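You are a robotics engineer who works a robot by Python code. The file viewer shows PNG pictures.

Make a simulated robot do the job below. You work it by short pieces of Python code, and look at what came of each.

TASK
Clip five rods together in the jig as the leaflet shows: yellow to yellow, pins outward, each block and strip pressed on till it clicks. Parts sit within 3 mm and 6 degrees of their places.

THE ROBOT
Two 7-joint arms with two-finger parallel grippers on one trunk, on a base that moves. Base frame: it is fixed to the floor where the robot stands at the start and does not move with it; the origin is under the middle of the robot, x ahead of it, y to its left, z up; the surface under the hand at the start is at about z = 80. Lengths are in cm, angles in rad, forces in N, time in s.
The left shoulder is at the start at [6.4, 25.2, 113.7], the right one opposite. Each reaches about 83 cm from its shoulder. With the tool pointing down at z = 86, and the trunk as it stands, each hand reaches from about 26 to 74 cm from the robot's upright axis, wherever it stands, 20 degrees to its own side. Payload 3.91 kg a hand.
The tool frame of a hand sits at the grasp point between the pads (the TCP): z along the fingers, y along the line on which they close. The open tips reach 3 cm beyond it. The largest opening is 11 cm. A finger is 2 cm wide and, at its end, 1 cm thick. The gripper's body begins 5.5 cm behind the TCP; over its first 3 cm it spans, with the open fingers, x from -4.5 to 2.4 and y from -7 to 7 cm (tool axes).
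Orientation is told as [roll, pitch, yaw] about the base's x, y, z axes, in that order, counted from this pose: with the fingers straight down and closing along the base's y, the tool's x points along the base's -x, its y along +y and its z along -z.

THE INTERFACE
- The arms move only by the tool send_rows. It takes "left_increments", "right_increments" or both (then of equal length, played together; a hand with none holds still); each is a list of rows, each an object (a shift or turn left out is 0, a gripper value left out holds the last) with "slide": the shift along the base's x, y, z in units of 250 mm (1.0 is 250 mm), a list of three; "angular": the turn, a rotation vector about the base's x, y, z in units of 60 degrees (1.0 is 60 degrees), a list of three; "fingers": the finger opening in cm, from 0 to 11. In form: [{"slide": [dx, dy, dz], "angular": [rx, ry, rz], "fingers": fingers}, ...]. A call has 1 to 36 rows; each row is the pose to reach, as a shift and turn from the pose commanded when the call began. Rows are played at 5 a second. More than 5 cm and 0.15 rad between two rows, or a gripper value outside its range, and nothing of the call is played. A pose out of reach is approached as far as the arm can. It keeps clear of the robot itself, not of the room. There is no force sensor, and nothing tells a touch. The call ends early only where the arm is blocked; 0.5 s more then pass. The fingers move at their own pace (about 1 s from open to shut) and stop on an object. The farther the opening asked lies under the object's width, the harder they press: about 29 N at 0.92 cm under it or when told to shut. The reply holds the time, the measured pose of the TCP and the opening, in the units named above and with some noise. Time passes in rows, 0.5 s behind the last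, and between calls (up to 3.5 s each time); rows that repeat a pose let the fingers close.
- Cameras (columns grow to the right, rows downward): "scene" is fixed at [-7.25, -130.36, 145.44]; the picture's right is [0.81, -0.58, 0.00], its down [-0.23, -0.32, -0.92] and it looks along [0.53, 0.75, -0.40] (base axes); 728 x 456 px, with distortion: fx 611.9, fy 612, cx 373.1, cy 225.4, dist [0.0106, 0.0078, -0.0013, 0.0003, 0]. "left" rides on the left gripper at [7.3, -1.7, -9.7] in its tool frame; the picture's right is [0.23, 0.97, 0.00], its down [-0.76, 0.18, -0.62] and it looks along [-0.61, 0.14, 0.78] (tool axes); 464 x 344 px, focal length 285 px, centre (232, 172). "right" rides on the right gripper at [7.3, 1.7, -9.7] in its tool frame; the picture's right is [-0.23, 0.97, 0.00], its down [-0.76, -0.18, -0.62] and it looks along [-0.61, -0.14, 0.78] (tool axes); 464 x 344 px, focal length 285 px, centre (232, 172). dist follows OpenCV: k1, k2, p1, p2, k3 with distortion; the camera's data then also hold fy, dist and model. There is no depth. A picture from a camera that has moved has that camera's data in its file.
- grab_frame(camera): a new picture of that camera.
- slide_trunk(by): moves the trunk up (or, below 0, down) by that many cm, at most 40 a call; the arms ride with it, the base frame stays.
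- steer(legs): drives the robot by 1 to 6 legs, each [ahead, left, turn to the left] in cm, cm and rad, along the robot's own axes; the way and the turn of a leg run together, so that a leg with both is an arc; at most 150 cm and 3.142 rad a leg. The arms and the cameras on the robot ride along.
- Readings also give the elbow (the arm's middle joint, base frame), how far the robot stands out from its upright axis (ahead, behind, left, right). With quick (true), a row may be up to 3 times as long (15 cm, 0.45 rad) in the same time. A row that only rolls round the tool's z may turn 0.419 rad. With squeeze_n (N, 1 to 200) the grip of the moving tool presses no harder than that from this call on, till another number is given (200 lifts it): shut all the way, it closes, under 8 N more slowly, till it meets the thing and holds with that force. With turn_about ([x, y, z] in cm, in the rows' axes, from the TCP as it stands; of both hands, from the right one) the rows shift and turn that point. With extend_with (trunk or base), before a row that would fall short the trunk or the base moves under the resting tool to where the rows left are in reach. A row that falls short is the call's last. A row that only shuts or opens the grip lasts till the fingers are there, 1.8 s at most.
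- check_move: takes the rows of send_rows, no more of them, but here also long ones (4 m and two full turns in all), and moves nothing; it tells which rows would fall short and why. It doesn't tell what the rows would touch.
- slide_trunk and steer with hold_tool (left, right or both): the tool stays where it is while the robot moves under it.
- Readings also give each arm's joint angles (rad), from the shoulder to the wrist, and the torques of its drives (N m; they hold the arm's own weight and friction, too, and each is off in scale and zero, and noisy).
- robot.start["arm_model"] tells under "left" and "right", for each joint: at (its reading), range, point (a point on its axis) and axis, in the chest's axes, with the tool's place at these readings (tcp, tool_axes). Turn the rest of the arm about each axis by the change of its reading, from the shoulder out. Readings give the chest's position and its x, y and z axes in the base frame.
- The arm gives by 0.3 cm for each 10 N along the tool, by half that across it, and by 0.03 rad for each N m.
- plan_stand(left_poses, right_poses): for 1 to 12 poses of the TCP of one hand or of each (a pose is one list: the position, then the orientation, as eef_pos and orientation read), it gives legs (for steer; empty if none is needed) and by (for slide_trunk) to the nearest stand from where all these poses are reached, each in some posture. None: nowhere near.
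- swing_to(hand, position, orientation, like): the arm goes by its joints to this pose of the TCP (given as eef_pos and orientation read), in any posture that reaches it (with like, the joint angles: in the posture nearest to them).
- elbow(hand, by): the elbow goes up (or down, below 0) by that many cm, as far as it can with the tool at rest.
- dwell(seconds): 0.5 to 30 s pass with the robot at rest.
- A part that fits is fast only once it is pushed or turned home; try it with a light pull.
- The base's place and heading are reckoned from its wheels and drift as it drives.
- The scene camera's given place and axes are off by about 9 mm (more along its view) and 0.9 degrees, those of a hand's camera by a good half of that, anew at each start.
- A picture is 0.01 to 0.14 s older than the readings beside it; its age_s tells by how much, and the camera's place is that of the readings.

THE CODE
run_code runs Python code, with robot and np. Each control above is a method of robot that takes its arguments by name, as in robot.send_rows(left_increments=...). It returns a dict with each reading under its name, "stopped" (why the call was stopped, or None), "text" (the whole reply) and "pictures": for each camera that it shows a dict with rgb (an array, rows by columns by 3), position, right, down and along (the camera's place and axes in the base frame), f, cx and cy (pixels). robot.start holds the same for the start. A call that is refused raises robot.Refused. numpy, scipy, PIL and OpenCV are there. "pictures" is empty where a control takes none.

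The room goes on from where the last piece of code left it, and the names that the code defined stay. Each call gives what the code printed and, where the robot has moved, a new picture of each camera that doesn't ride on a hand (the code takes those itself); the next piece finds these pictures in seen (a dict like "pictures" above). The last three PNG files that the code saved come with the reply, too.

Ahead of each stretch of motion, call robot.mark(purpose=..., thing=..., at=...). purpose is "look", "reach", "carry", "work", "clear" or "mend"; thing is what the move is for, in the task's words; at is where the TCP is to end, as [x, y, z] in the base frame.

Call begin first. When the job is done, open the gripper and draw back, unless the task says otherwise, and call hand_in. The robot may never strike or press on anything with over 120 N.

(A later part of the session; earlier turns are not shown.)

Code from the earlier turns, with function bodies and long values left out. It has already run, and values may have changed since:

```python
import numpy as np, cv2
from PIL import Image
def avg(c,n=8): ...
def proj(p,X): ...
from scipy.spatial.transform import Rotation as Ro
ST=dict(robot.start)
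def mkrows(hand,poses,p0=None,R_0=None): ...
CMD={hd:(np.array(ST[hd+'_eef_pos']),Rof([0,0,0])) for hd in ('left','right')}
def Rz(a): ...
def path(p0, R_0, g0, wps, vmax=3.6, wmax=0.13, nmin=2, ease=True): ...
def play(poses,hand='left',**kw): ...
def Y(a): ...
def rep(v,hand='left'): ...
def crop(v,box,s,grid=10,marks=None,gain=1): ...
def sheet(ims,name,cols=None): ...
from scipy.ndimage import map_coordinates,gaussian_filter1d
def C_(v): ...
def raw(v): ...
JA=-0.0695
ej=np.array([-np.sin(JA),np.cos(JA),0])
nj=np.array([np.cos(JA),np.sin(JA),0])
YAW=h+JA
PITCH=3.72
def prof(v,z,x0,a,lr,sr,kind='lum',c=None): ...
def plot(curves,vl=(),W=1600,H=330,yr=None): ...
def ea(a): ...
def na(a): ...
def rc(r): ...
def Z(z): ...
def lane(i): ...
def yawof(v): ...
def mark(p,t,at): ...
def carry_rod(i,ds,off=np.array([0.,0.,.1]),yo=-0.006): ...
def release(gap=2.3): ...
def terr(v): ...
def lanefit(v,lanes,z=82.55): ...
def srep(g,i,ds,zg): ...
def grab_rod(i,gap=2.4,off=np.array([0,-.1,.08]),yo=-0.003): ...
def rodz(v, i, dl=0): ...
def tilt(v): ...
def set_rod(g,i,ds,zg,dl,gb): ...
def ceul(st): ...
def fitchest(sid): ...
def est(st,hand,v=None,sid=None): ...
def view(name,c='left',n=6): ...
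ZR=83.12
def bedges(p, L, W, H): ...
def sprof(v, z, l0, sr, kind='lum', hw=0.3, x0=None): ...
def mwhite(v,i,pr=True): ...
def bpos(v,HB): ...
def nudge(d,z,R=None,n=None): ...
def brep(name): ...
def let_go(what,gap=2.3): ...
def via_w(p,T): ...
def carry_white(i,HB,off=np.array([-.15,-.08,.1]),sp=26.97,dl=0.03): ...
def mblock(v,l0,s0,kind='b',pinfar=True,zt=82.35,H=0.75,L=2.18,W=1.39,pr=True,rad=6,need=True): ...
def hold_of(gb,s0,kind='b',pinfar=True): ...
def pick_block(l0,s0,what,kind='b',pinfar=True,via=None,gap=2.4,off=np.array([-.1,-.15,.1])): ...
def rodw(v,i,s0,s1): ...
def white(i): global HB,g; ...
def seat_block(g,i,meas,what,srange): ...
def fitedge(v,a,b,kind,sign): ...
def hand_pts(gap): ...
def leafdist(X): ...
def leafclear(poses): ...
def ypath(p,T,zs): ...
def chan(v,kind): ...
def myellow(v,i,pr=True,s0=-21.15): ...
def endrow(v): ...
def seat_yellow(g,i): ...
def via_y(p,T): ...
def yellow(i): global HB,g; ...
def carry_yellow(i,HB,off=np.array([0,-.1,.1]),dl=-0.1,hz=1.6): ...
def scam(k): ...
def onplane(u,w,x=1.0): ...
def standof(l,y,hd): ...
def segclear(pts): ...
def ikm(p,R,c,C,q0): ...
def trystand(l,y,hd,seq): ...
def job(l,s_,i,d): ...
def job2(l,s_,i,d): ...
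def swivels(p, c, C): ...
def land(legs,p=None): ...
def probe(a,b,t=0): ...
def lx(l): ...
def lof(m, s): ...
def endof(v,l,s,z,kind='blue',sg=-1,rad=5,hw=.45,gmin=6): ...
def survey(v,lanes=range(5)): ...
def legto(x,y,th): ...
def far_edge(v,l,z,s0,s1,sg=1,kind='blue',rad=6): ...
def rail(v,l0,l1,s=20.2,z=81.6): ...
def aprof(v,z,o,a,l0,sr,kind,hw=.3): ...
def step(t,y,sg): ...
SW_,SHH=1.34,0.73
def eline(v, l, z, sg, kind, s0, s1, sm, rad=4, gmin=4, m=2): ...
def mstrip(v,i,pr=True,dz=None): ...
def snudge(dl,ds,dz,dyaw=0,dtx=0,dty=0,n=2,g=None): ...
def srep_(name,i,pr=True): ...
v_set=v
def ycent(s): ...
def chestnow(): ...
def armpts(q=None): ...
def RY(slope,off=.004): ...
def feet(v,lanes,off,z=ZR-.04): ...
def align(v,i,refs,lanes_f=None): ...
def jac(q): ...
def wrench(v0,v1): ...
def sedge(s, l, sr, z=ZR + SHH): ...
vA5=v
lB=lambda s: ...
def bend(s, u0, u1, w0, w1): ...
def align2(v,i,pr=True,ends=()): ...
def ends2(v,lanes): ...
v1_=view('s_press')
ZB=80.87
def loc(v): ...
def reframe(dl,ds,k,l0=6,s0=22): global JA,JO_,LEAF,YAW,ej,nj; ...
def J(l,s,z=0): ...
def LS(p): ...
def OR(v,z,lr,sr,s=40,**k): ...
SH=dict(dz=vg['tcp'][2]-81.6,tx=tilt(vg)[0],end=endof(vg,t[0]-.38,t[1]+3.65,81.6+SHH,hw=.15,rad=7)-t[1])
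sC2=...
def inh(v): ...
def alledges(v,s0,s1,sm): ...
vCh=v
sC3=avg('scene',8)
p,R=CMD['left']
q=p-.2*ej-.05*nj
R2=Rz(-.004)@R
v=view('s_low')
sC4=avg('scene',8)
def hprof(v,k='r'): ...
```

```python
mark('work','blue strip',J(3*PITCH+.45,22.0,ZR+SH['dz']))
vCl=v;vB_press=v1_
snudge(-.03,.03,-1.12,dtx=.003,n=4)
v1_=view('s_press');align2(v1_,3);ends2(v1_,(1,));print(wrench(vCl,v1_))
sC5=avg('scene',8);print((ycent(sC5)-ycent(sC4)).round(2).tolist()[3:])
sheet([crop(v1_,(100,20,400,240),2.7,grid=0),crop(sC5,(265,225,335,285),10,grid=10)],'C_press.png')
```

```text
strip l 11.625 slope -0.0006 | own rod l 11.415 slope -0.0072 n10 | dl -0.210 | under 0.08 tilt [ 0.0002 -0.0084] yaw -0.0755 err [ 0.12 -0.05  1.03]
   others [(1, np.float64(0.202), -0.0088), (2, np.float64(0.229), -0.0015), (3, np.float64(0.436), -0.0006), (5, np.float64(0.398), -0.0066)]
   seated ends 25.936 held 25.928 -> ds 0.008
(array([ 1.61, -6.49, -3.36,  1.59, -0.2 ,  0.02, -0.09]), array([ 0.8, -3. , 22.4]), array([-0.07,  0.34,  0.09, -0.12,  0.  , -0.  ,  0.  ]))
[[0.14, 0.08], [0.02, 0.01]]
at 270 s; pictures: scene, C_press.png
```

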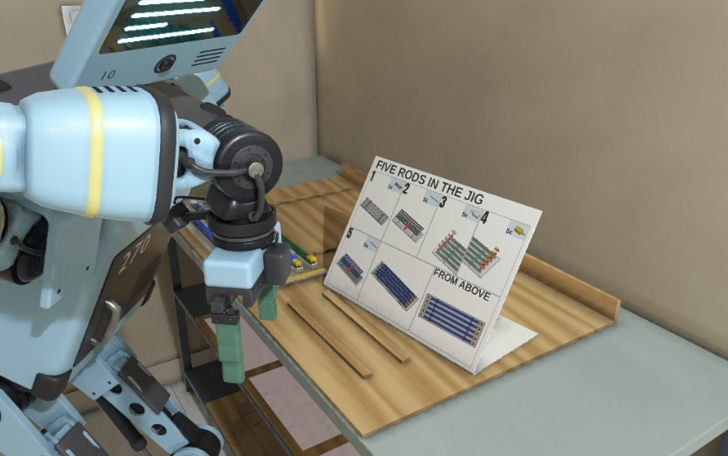

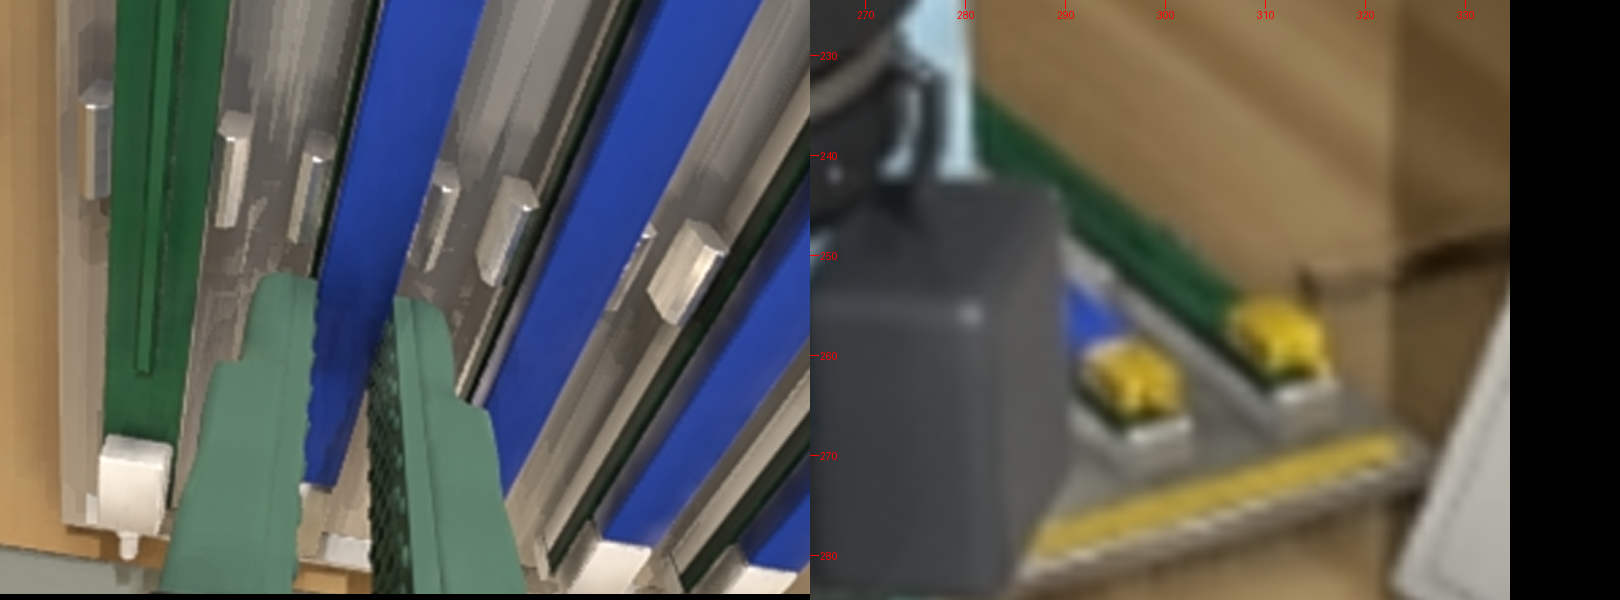

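```python
snudge(0,0,1.03+.12+.4,dtx=-.005,n=3)
v2_=view('s_pull');align2(v2_,3)
sC6=avg('scene',8);dy=(ycent(sC6)-ycent(sC5)).round(2)[3];print(dy)
sheet([crop(sC5,(275,240,325,280),12,grid=0),crop(sC6,(275,240,325,280),12,grid=0),crop(v1_,(130,160,250,256),5),crop(v2_,(130,160,250,256),5)],'C_pull.png',2)
if dy[1]<-1.0:
    snudge(0,0,-.9,dtx=.004,n=3)
    v=view('s_down');align2(v,3);print(wrench(v2_,v))
    sC7=avg('scene',8);print((ycent(sC7)-ycent(sC5)).round(2)[3])
```

```text
strip l 11.570 slope -0.0017 | own rod l 11.545 slope -0.0029 n11 | dl -0.026 | under 0.68 tilt [ 0.0064 -0.0035] yaw -0.0755 err [ 0.08 -0.13  0.08]
   others [(1, np.float64(0.121), -0.0068), (2, np.float64(0.15), -0.0005), (3, np.float64(0.358), 0.0001), (5, np.float64(0.333), -0.0056)]
[-0.27 -1.36]
strip l 11.565 slope -0.0002 | own rod l 11.572 slope -0.0014 n10 | dl 0.006 | under 0.10 tilt [ 0.0011 -0.0039] yaw -0.0761 err [ 0.07 -0.1   0.4 ]
   others [(1, np.float64(0.162), -0.0066), (2, np.float64(0.186), 0.0004), (3, np.float64(0.386), 0.0005), (5, np.float64(0.347), -0.0055)]
(array([ 0.11, -3.55, -1.11,  0.72, -0.12, -0.19,  0.01]), array([-0.1, -1.5, 11.4]), array([-0.07,  0.34,  0.09, -0.12,  0.  , -0.  ,  0.  ]))
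[-0.04 -0.05]
at 272 s; pictures: scene, C_pull.png
```

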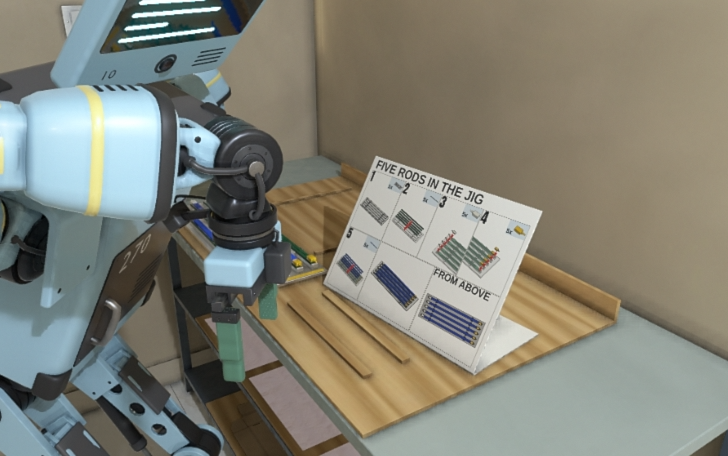

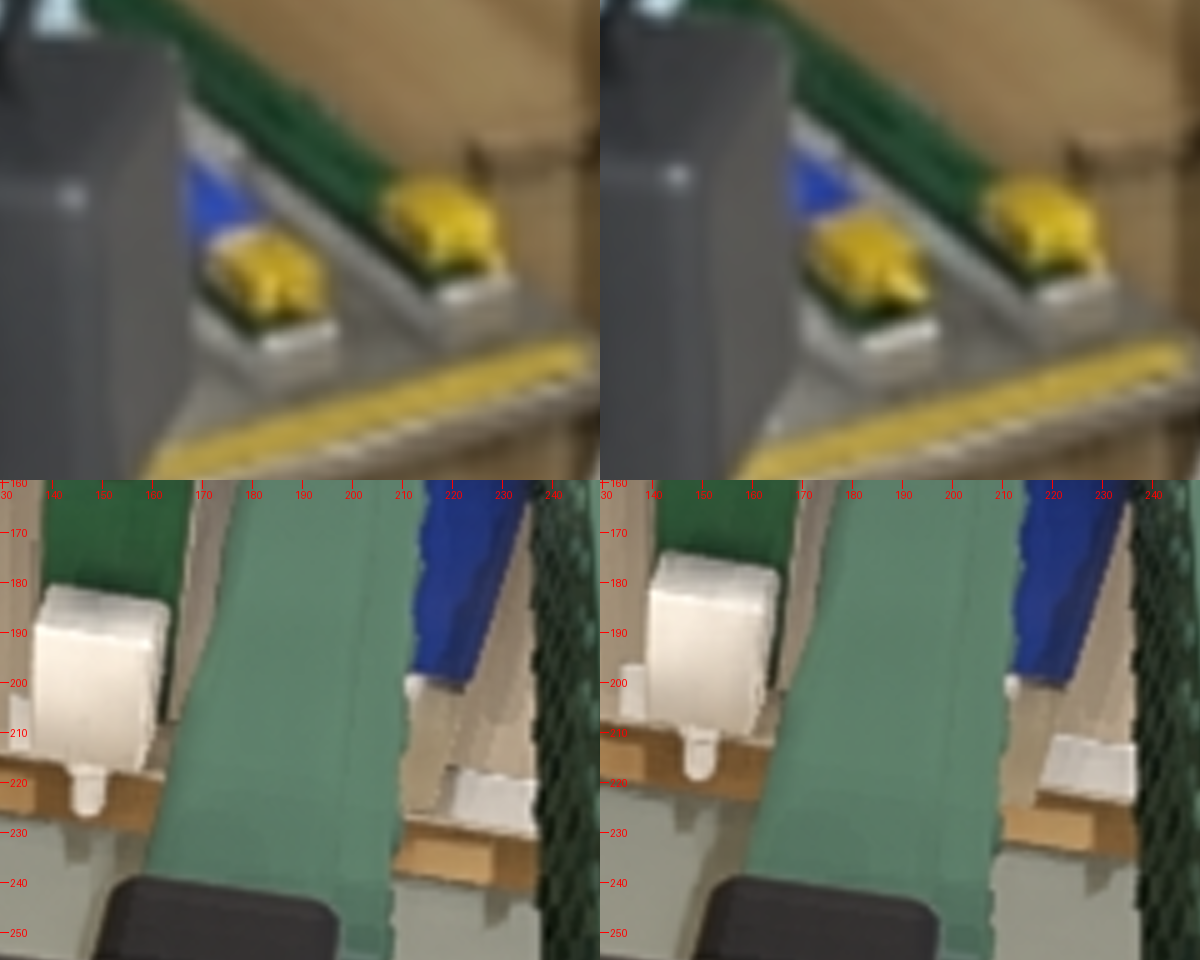

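```python
DONE={0,1,2,3};print(fitchest(3)[1])
p,R=CMD['left'];Rb=Ro.from_rotvec([-.001,0,0]).as_matrix()@Y(YAW+.003)
tg=J(52.2,2.7,86.0)
wps=[(p+Z(2.6),R,2.3),(J(20,19,89.5),Rb,2.5),(J(44,6.5,89.5),Rb,2.6),(tg+Z(1.2)-1.0*nj,Rb,2.6),(tg,Rb,2.6)]
ps=path(p+Z(.3),R,2.3,wps);print(len(ps),robot.check_move(left_increments=mkrows('left',ps+[(J(52.6,2.8,84.2),Rb,None)]))['text'][:300])
```

```text
[0.03741447 0.02813459 0.02568326]
16 every row is in reach
at 272 s; pictures: scene
```

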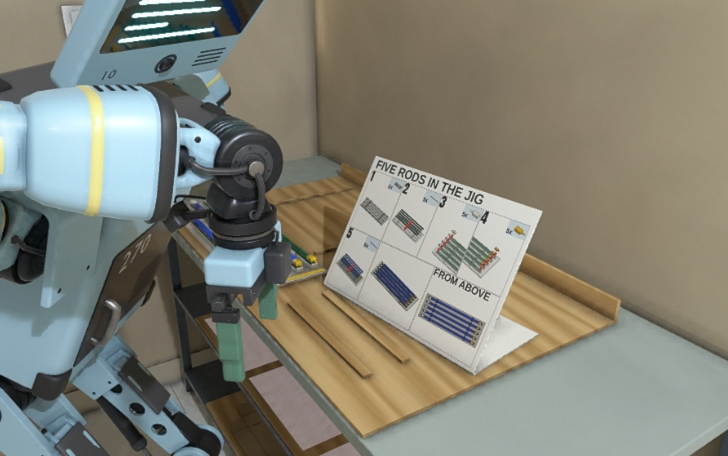

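```python
mark('clear','blue strip',p+Z(2.6));play([(p+Z(.3),R,2.3)])
mark('reach','blue strip',tg);play(ps)
vD=view('D_pre');rep(vD);t=LS(vD['tcp']);print(t)
eD=eline(vD,53.55,ZB+SHH,-1,'blue',-5,2,t[1],rad=9);print(eD,eline(vD,54.9,ZB+SHH,1,'blue',-5,2,t[1],rad=9))
sheet([crop(vD,(0,0,464,300),2,grid=0),OR(vD,ZB+SHH,(50,58),(-4,10),66)],'D_pre.png')
plot([prof(vD,ZB+SHH,J(0,0)[0],JA,(52.5,58.5),(-6.5,-4.5),k) for k in ('r','g','b')],vl=np.arange(52.5,58.5,.25)).save('D_pre2.png');print(LS(C_(vD)['position']),LS([J(0,0)[0],0,0]))
```

```text
D_pre tcp [95.35 -1.98 85.89] [-0.0013 -0.0016  1.4948] err [ 0.15 -0.17 -0.11] [ 0.0025 -0.0014 -0.0004] read-cam [ 0.01 -0.1  -0.09] gap 2.54 t 276.1 
   q [-0.878, 2.086, 0.286, 0.576, -0.524, 1.169, -1.641] tau [14.76, 4.46, 1.93, -5.21, -0.14, -0.09, 0.01] elb [65.85, -3.13, 114.38] chest [14.14, -27.46, 114.32]
[52.36780226  2.5429253  85.89238223]
(np.float64(53.35744933625235), np.float64(-0.0008879186086142787), 11) (np.float64(54.701659419752666), np.float64(-0.000906833605046264), 10)
code32:13: RuntimeWarning: All-NaN slice encountered
  y0,y1=yr or (min(np.nanmin(c[1]) for c in curves),max(np.nanmax(c[1]) for c in curves))
[53.9876913  -5.275016   94.99525326] [-0.03195557  0.40624085  0.        ]
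at 276 s; pictures: scene, D_pre.png, D_pre2.png
```

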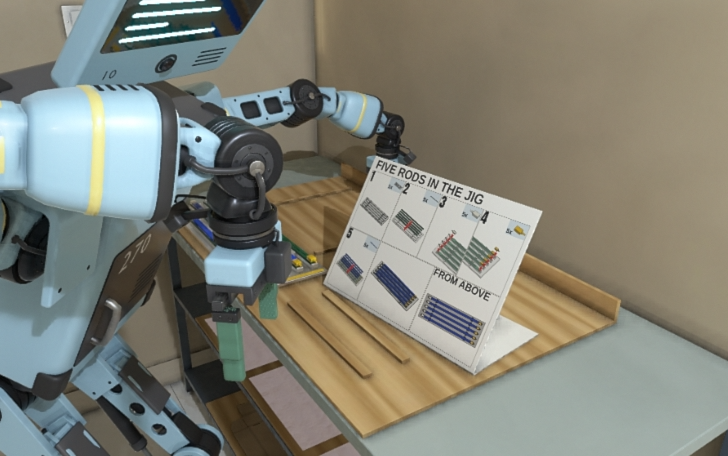

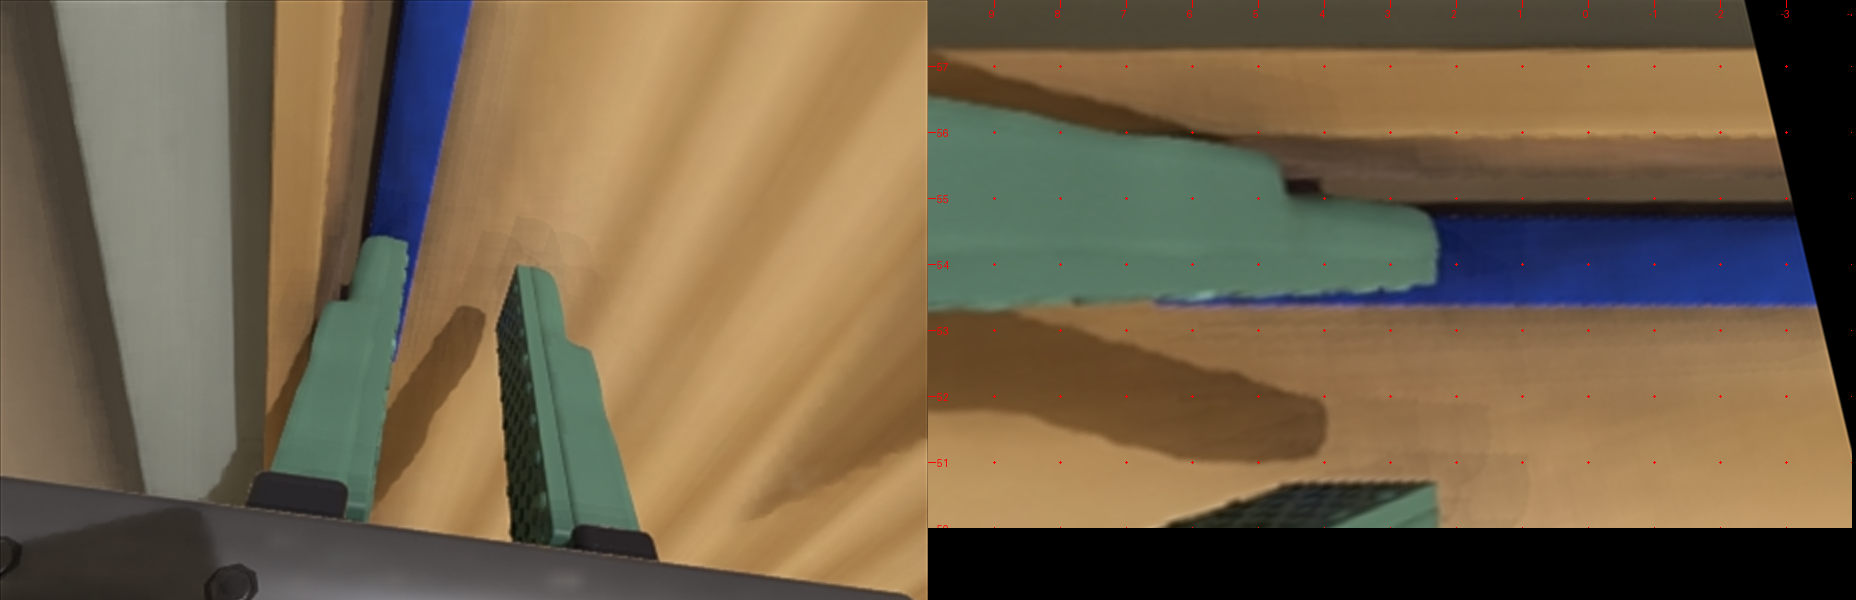

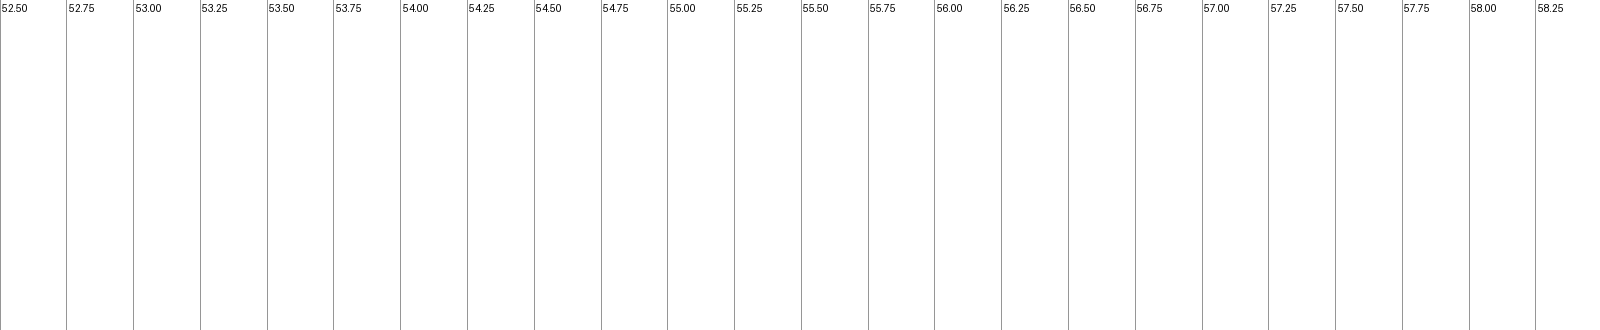

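```python
p,R=CMD['left'];q=p-.22*nj+.3*ej;q[2]=0
mark('work','blue strip',q-1.8*nj+Z(84.7))
play([(q+Z(85.3),R,None),(q+Z(84.7),R,None),(q+Z(84.42),R,None),(q-.5*nj+Z(84.42),R,None),(q-1.2*nj+Z(84.42),R,None),(q-1.8*nj+Z(84.42),R,None),(q-1.85*nj+Z(85.0),R,None),(q-1.85*nj+Z(85.5),R,2.1)])
v=view('D_drag');rep(v);t=LS(v['tcp']);print(t)
sheet([crop(v,(0,0,464,300),2,grid=0),OR(v,ZB+SHH,(49,57),(-4,10),66)],'D_drag.png')
```

```text
D_drag tcp [93.17 -1.28 85.49] [0.001  0.0016 1.4965] err [ 0.01  0.06 -0.01] [-0.0005  0.0012  0.0012] read-cam [0.06 0.   0.09] gap 2.12 t 278.2 
   q [-0.658, 2.014, 0.164, 0.817, -0.644, 1.072, -1.553] tau [12.63, 9.05, 3.19, -5.3, -0.04, 0.07, -0.01] elb [65.19, -0.42, 117.16] chest [14.17, -27.46, 114.32]
[50.13487999  3.06378525 85.48736684]
at 278 s; pictures: scene, D_drag.png
```

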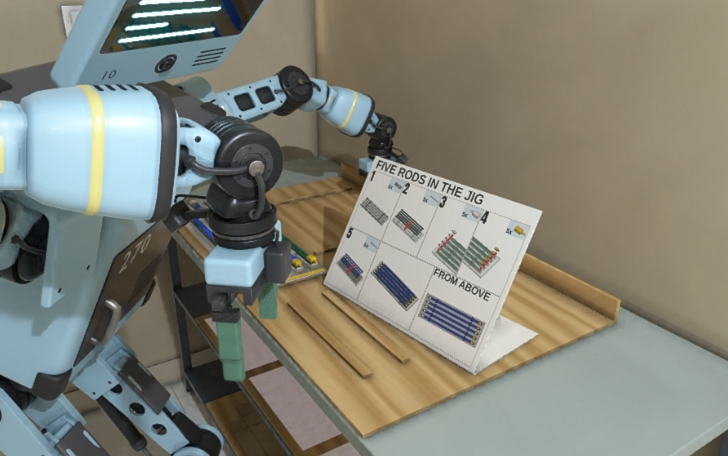

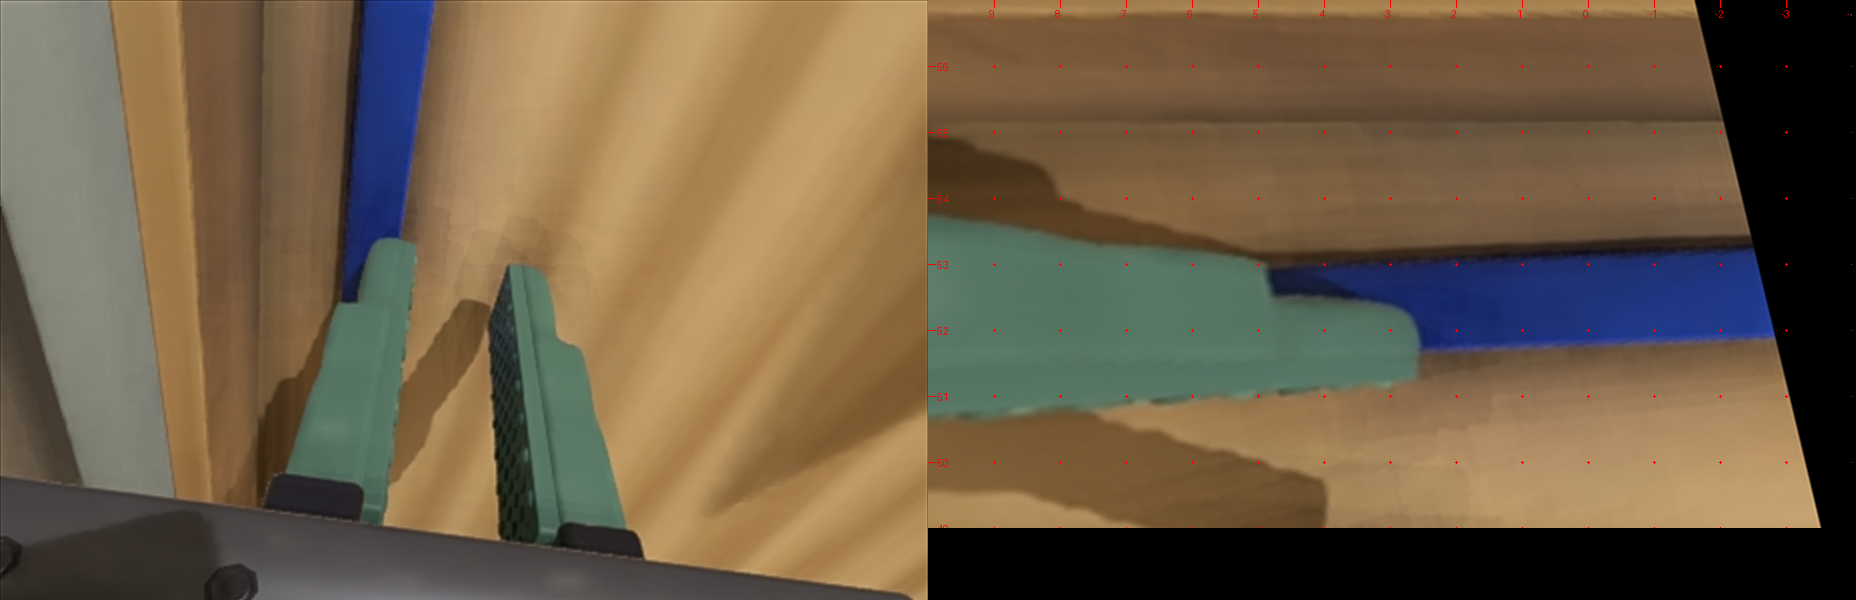

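```python
e1=eline(v,53.0,ZB+SHH,1,'blue',-4,2,2.85,rad=12);e2=eline(v,51.7,ZB+SHH,-1,'blue',-4,2,2.85,rad=12);print(e1,e2)
sl=(e1[1]+e2[1])/2;lD=(e1[0]+e2[0])/2
RD=Ro.from_rotvec([-.001,0,0]).as_matrix()@Y(YAW-sl+.001)
tg=J(lD,2.85,ZB+3.38)-[.14,-.12,0.0]
mark('reach','blue strip',tg)
p,R=CMD['left']
play([(p+.55*(tg-p)*[1,1,0]+Z(.1),RD,2.15),(tg+Z(1.15),RD,2.15),(tg+Z(.55),RD,2.15),(tg,RD,2.15)])
v=view('D_at');rep(v);t=LS(v['tcp'])
e=eline(v,t[0]-.67,ZB+SHH,-1,'blue',t[1]-7,t[1]+3,t[1],rad=12);print(t,e[0]+.67-t[0],JA-e[1]-yawof(v),'end',endof(v,t[0]-.3,6.5,ZB+SHH,hw=.25,rad=12)-t[1],wrench(vD,v))
Image.fromarray(v['rgb']).resize((928,688),Image.LANCZOS).save('D_at.png')
```

```text
(np.float64(53.02143947979701), np.float64(-0.03641089206740261), 9) (np.float64(51.658290687906714), np.float64(-0.03929791344166518), 10)
D_at tcp [95.22 -1.6  84.3 ] [0.     0.0021 1.5313] err [ 0.01 -0.05  0.05] [-0.0011  0.0001  0.0002] read-cam [ 0.03 -0.02 -0.06] gap 2.12 t 279.4 
   q [-0.951, 2.089, 0.312, 0.541, -0.482, 1.159, -1.63] tau [14.79, 2.63, 1.46, -5.57, -0.21, -0.07, 0.06] elb [66.07, -3.45, 113.3] chest [14.17, -27.48, 114.32]
[52.20533241  2.91313791 84.30430006] 0.09706634838993011 -9.529116115744585e-05 end 3.8275210623429685 (array([ 0.03, -1.83, -0.47, -0.36, -0.07,  0.02,  0.05]), array([ 1.3, -2.4, -1.7]), array([ 0.37,  0.07,  0.07, -0.26,  0.  ,  0.  , -0.  ]))
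at 279 s; pictures: scene, D_at.png
```

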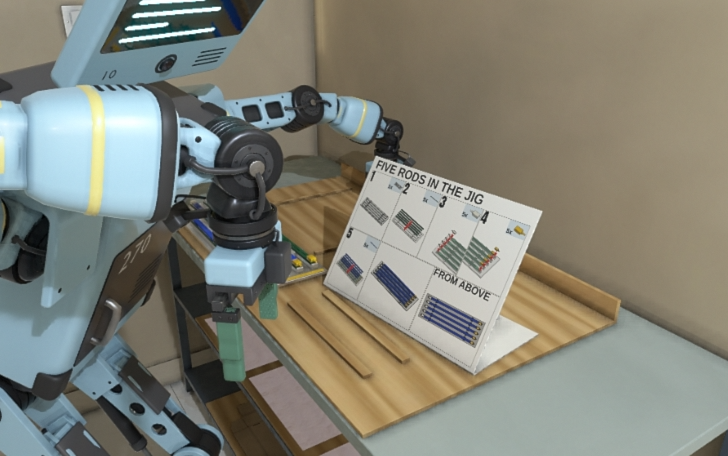

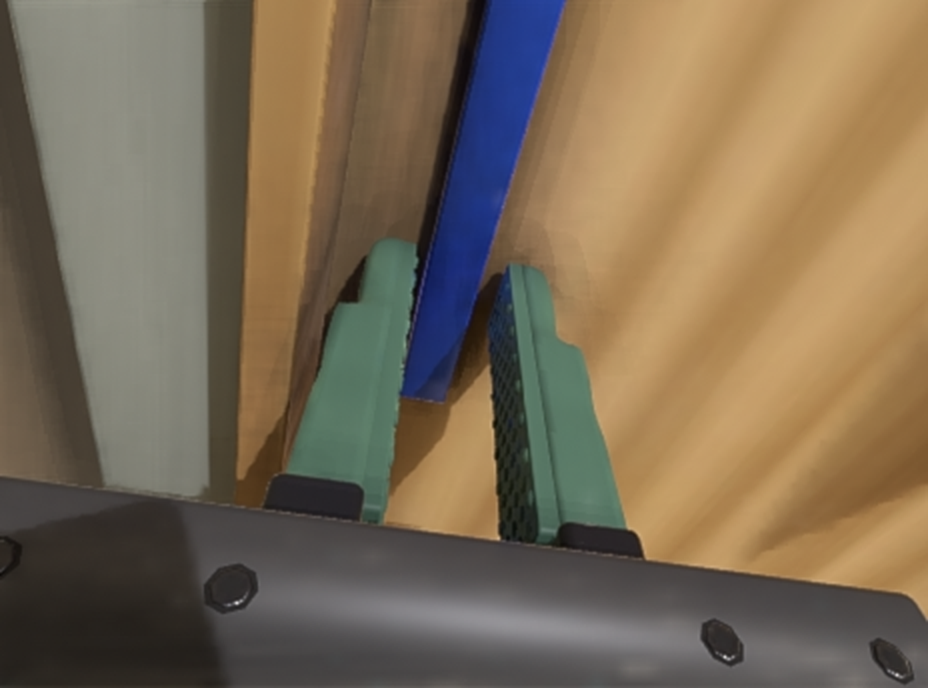

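```python
p,R=CMD['left'];q=p+.08*nj+.1*ej-Z(.03)
play([(q,R,1.7),(q,R,.3),(q,R,.3)])
vg=view('grip');rep(vg);t=LS(vg['tcp'])
e=eline(vg,t[0]-.67,ZB+SHH,-1,'blue',t[1]-7,t[1]+3,t[1],rad=9);print(e[0]+.67-t[0],JA-e[1]-yawof(vg))
SH=dict(dz=vg['tcp'][2]-ZB,tx=tilt(vg)[0],end=endof(vg,t[0]-.52,t[1]+3.7,ZB+SHH,hw=.15,rad=7)-t[1]);print(SH,vg['gap'])
if 1.15<vg['gap']<1.35 and np.isfinite(SH['end']):
    mark('carry','blue strip',J(4*PITCH+.38,25.88-SH['end'],ZR+SH['dz']))
    Rs=Ro.from_rotvec([SH['tx']-.003-.002,.001,0]).as_matrix()@Y(YAW+.0025)
    tg=J(4*PITCH+.38,25.90-SH['end'],ZR+.07+SH['dz']+1.05)-[.06,-.1,0]
    ps=path(q,R,.3,[(q+Z(1.8)-.25*nj,R,None),(J(47,9,88.0),Rs,None),(J(35,18.5,88.8),Rs,None),(J(19,22,89.3),Rs,None),(tg+Z(.9),Rs,None),(tg,Rs,None)]);print(len(ps),robot.check_move(left_increments=mkrows('left',ps))['text'][:200])
    print([ (x[0][:2]-42*ej[:2]).round(0).tolist() for x in ps])
    play(ps)
    v=view('hov');print(ST['left_joint angles']);align2(v,4);ends2(v,(1,2));print([round(float(endof(v,j*PITCH+.35,25.9,ZR+.07+SHH,'nr',-1,hw=.35)),3) for j in range(4)],LS(v['tcp'])[1]+SH['end'])
    sD2=avg('scene',8)
    sheet([crop(v,(0,0,464,300),2,grid=0),crop(sD2,(265,225,335,285),10,grid=10)],'D_hov.png')
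```

```text
grip tcp [95.29 -1.58 84.32] [-0.0012  0.0025  1.5303] err [-0.   -0.13  0.1 ] [-0.0016 -0.0011 -0.0009] read-cam [-0.06 -0.11  0.04] gap 1.25 t 280.3 
   q [-0.962, 2.091, 0.318, 0.529, -0.475, 1.162, -1.637] tau [14.1, 2.45, 1.55, -4.89, -0.04, 0.04, 0.01] elb [65.88, -3.77, 112.85] chest [14.14, -27.47, 114.32]
-0.01735273904272816 0.0012437278688519696
{'dz': np.float64(3.4484731387740624), 'tx': np.float64(-0.0025761436972079714), 'end': np.float64(3.7073892603108303)} 1.25
16 every row is in reach
[[92.0, -43.0], [90.0, -42.0], [88.0, -38.0], [86.0, -36.0], [84.0, -33.0], [82.0, -31.0], [79.0, -29.0], [77.0, -27.0], [74.0, -26.0], [71.0, -25.0], [68.0, -24.0], [65.0, -23.0], [61.0, -22.0], [58.0, -21.0], [57.0, -21.0], [57.0, -21.0]]
[0.874, 2.354, -1.766, 1.904, -0.583, 0.482, -2.032]
strip l 15.410 slope -0.0016 | own rod l 15.107 slope -0.0039 n9 | dl -0.302 | under 1.23 tilt [-0.0085  0.0021] yaw -0.0743 err [0.23 0.11 0.11]
   others [(2, np.float64(0.123), 0.0028), (3, np.float64(0.293), 0.0006), (4, np.float64(0.206), -0.0059)]
   seated ends 25.884 held 26.089 -> ds -0.205
[25.877, 25.888, 25.89, nan] 26.12203713514744
at 284 s; pictures: scene, D_hov.png
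```

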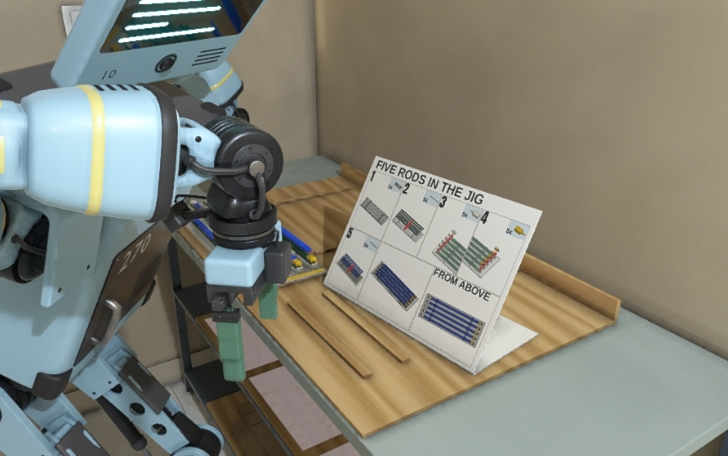

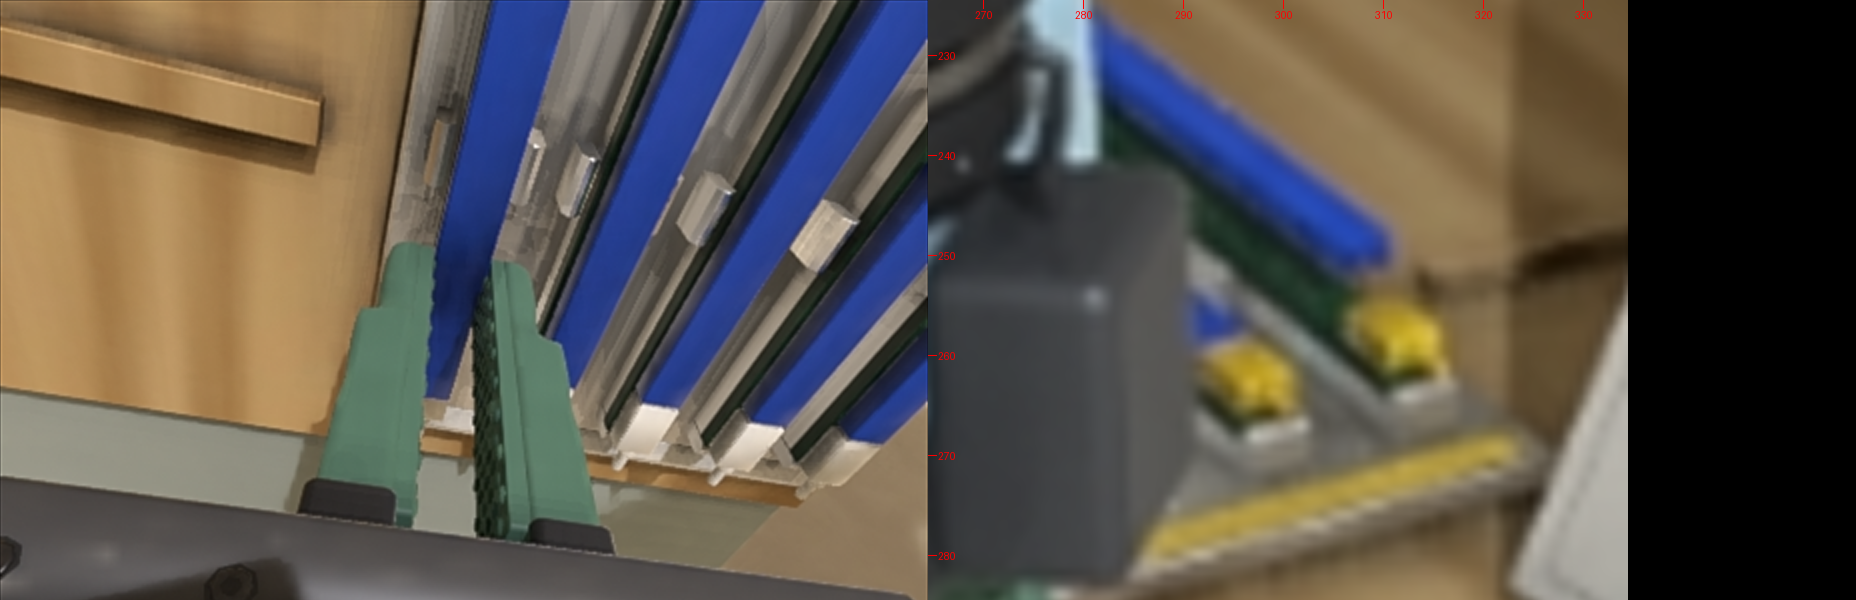

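```python
vDh=v
snudge(-.22,-.24,-.27,dtx=.002,n=3)
v=view('s_low');align2(v,4);ends2(v,(1,2));print(LS(v['tcp'])[1]+SH['end'],wrench(vDh,v))
plot([hprof(v),hprof(vCl),hprof(vDh)],vl=np.arange(8.6,11.6,.2),H=300).save('D_prof.png')
```

```text
strip l 14.958 slope -0.0017 | own rod l 15.113 slope -0.0032 n10 | dl 0.155 | under 0.91 tilt [-0.0079  0.0023] yaw -0.0747 err [-0.01  0.07  0.06]
   others [(2, np.float64(0.023), 0.0045), (3, np.float64(0.209), 0.0015), (4, np.float64(0.134), -0.0048)]
   seated ends 25.931 held 25.790 -> ds 0.140
25.82431647030111 (array([-0.04, -0.28, -0.25,  0.35,  0.02, -0.01,  0.02]), array([0.6, 0.2, 0.6]), array([-0.04,  0.37,  0.08, -0.14,  0.  ,  0.  , -0.  ]))
at 285 s; pictures: scene, D_prof.png
```

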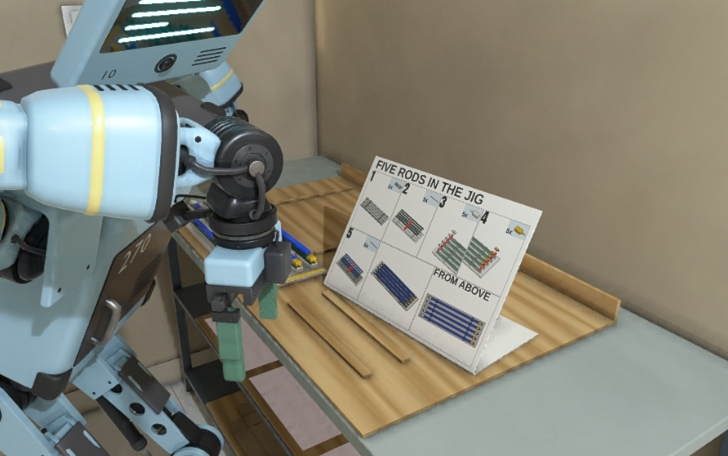

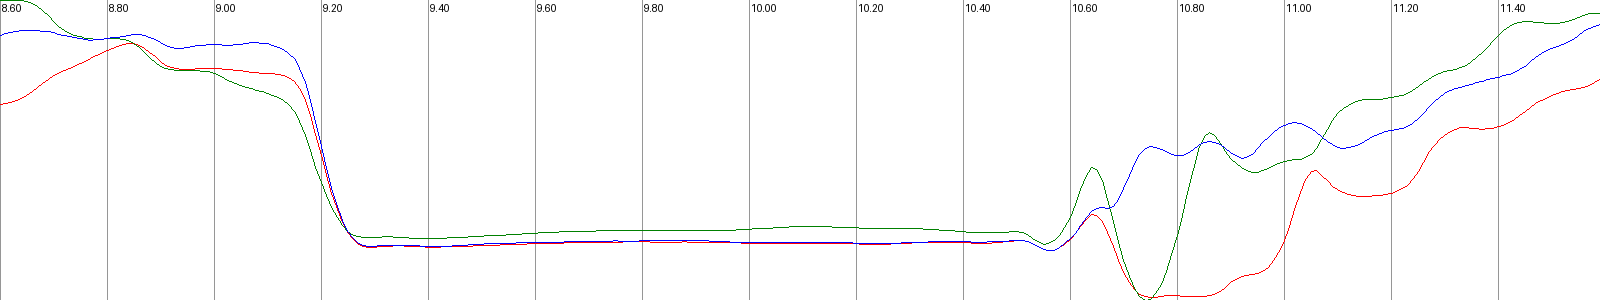

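```python
snudge(.10,.03,-.5,dtx=.002,n=3)
v=view('s_low');align2(v,4);ends2(v,(1,2));print(LS(v['tcp'])[1]+SH['end'],wrench(vDh,v))
sD3=avg('scene',8)
plot([hprof(v),hprof(vCl)],vl=np.arange(8.6,11.6,.2),H=300).save('D_prof2.png')
sheet([crop(v,(100,20,400,240),2.7,grid=0),crop(sD3,(265,225,335,285),10,grid=10)],'D_low.png')
```

```text
strip l 15.114 slope -0.0017 | own rod l 15.158 slope -0.0012 n11 | dl 0.044 | under 0.36 tilt [-0.0086  0.0017] yaw -0.0751 err [0.05 0.01 0.01]
   others [(2, np.float64(0.12), 0.0046), (3, np.float64(0.295), 0.0026), (4, np.float64(0.206), -0.0032)]
   seated ends 25.861 held 25.759 -> ds 0.102
25.79468285896788 (array([ 0.85,  0.01, -0.62,  0.13,  0.07,  0.14,  0.  ]), array([0.4, 0.1, 0.4]), array([-0.04,  0.38,  0.08, -0.13,  0.  ,  0.  , -0.  ]))
at 286 s; pictures: scene, D_prof2.png, D_low.png
```

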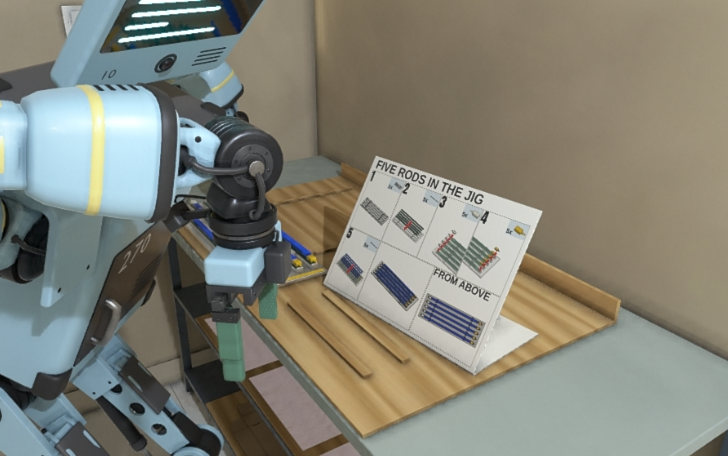

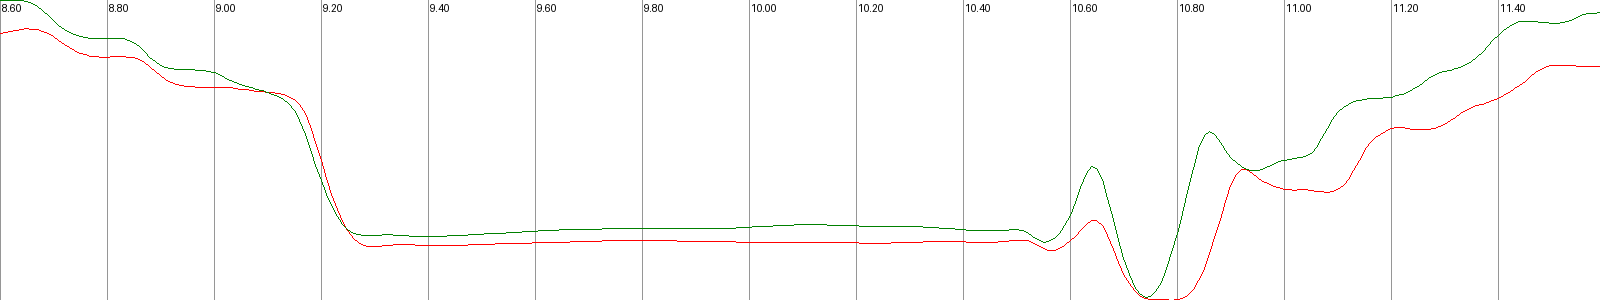

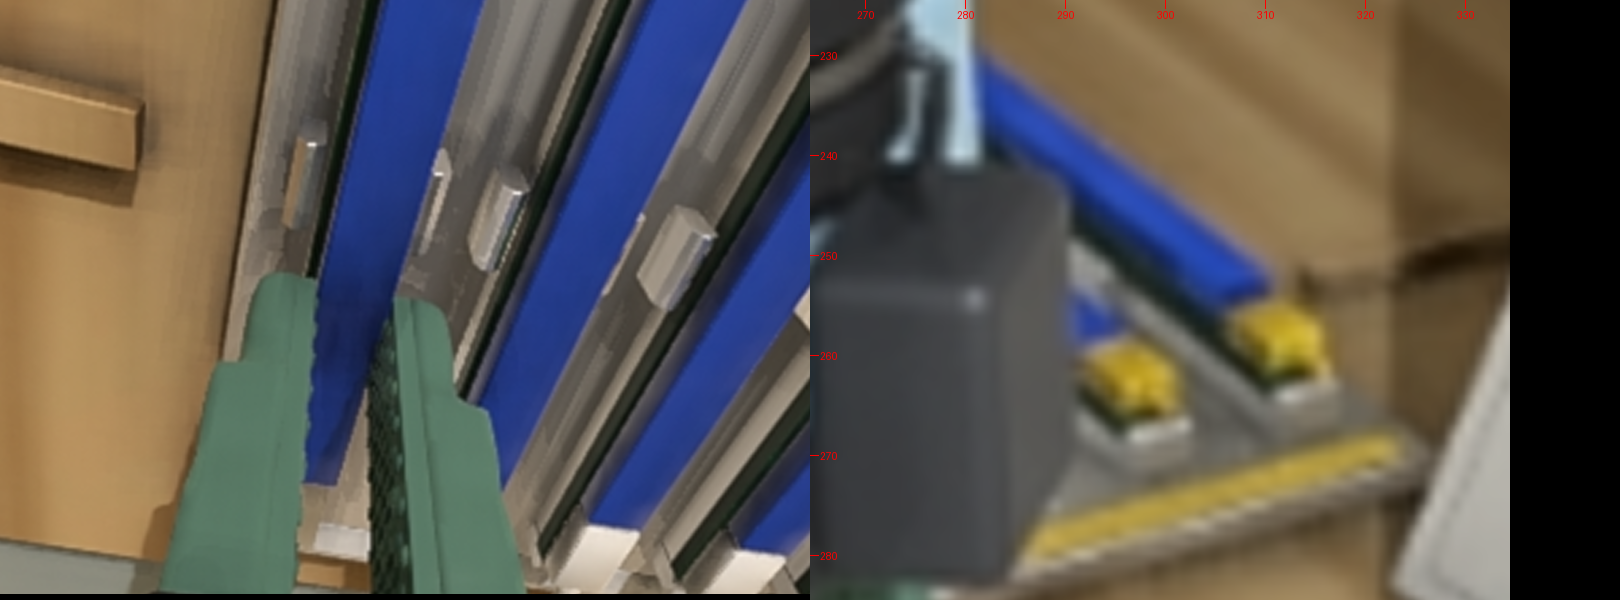

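```python
mark('work','blue strip',J(4*PITCH+.3,22.1,ZR+SH['dz']))
vDl=v;p,R=CMD['left'];q=p+.05*nj+.03*ej;R2=Ro.from_rotvec(.0075*nj).as_matrix()@R
play([(q+Z(-.15),R2,None),(q+Z(-.45),R2,None),(q+Z(-.9),R2,None),(q+Z(-1.25),R2,None)])
v1_=view('s_press');align2(v1_,4);ends2(v1_,(1,2));print(wrench(vDl,v1_))
sD4=avg('scene',8);print((ycent(sD4)-ycent(sD2)).round(2).tolist()[3:])
plot([hprof(v1_),hprof(vCl)],vl=np.arange(8.6,11.6,.2),H=300).save('D_prof3.png')
sheet([crop(v1_,(100,20,400,240),2.7,grid=0),crop(sD4,(265,225,335,285),10,grid=10)],'D_press.png')
```

```text
strip l 15.119 slope -0.0021 | own rod l 15.142 slope -0.0003 n10 | dl 0.023 | under 0.09 tilt [ 0.0016 -0.0015] yaw -0.0755 err [-0.01 -0.05  0.99]
   others [(2, np.float64(0.083), 0.004), (3, np.float64(0.265), 0.0024), (4, np.float64(0.182), -0.0035)]
   seated ends 25.919 held 26.006 -> ds -0.088
(array([-0.71, -8.06, -3.01,  1.87, -0.49, -0.42,  0.06]), array([ 0.8, -4.5, 24.2]), array([-0.04,  0.38,  0.08, -0.13, -0.  , -0.  ,  0.  ]))
[[0.01, -0.02], [-0.13, 0.12]]
at 287 s; pictures: scene, D_prof3.png, D_press.png
```

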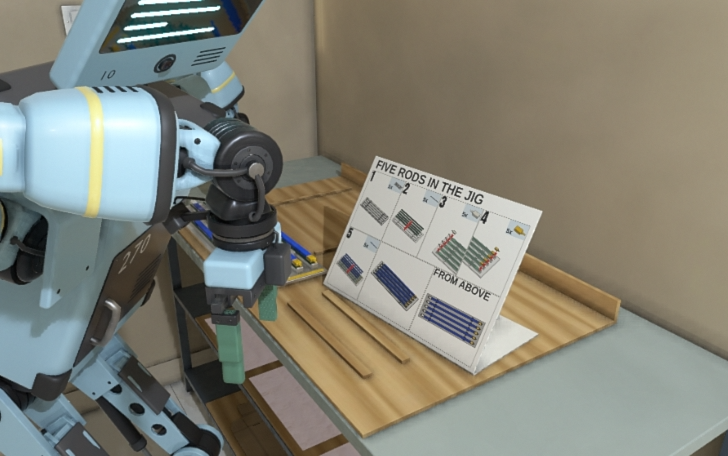

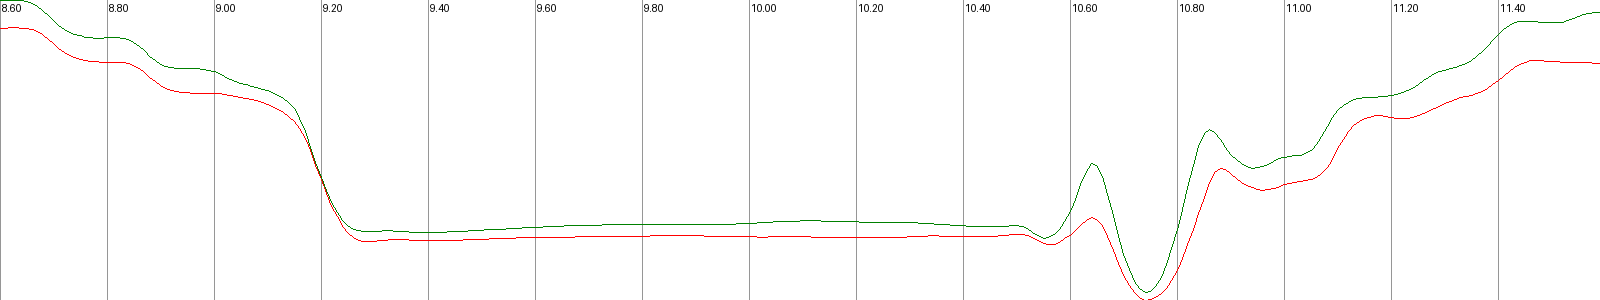

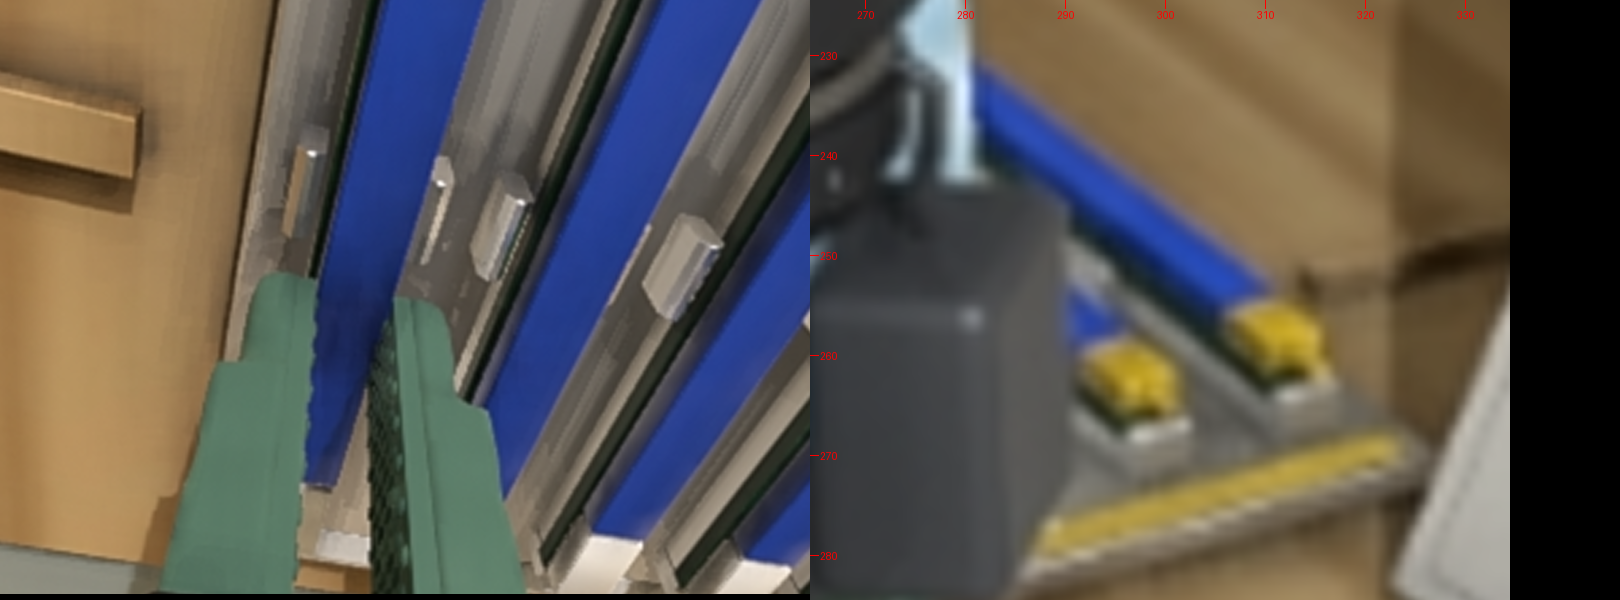

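```python
snudge(0,0,.99+.05+.42,dtx=-.007,n=3)
v2_=view('s_pull');align2(v2_,4)
sD5=avg('scene',8);dy=(ycent(sD5)-ycent(sD4)).round(2)[4];print(dy)
sheet([crop(sD4,(275,240,325,280),12,grid=0),crop(sD5,(275,240,325,280),12,grid=0),crop(v1_,(190,160,350,256),3.75),crop(v2_,(190,160,350,256),3.75)],'D_pull.png',2)
if dy[1]<-1.0:
    snudge(0,0,-.82,dtx=.004,n=3)
    v=view('s_down');align2(v,4);print(wrench(v2_,v))
    sD6=avg('scene',8);print((ycent(sD6)-ycent(sD4)).round(2)[4])
```

```text
strip l 15.154 slope -0.0030 | own rod l 15.147 slope -0.0048 n11 | dl -0.008 | under 0.50 tilt [-0.0016  0.0031] yaw -0.0751 err [ 0.04 -0.09 -0.06]
   others [(2, np.float64(0.058), 0.0037), (3, np.float64(0.25), 0.0014), (4, np.float64(0.179), -0.0053)]
[ 0.08 -1.41]
strip l 15.250 slope -0.0014 | own rod l 15.266 slope 0.0000 n10 | dl 0.015 | under 0.15 tilt [-0.0032  0.0012] yaw -0.0767 err [ 0.13 -0.12  0.41]
   others [(2, np.float64(0.103), 0.0033), (3, np.float64(0.29), 0.0021), (4, np.float64(0.211), -0.0045)]
(array([ 0.88, -4.27, -1.83, -0.15, -0.11, -0.13, -0.04]), array([-1.7, -3.8, 14.5]), array([-0.04,  0.38,  0.08, -0.13,  0.  ,  0.  , -0.  ]))
[0.2  0.03]
at 289 s; pictures: scene, D_pull.png
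```

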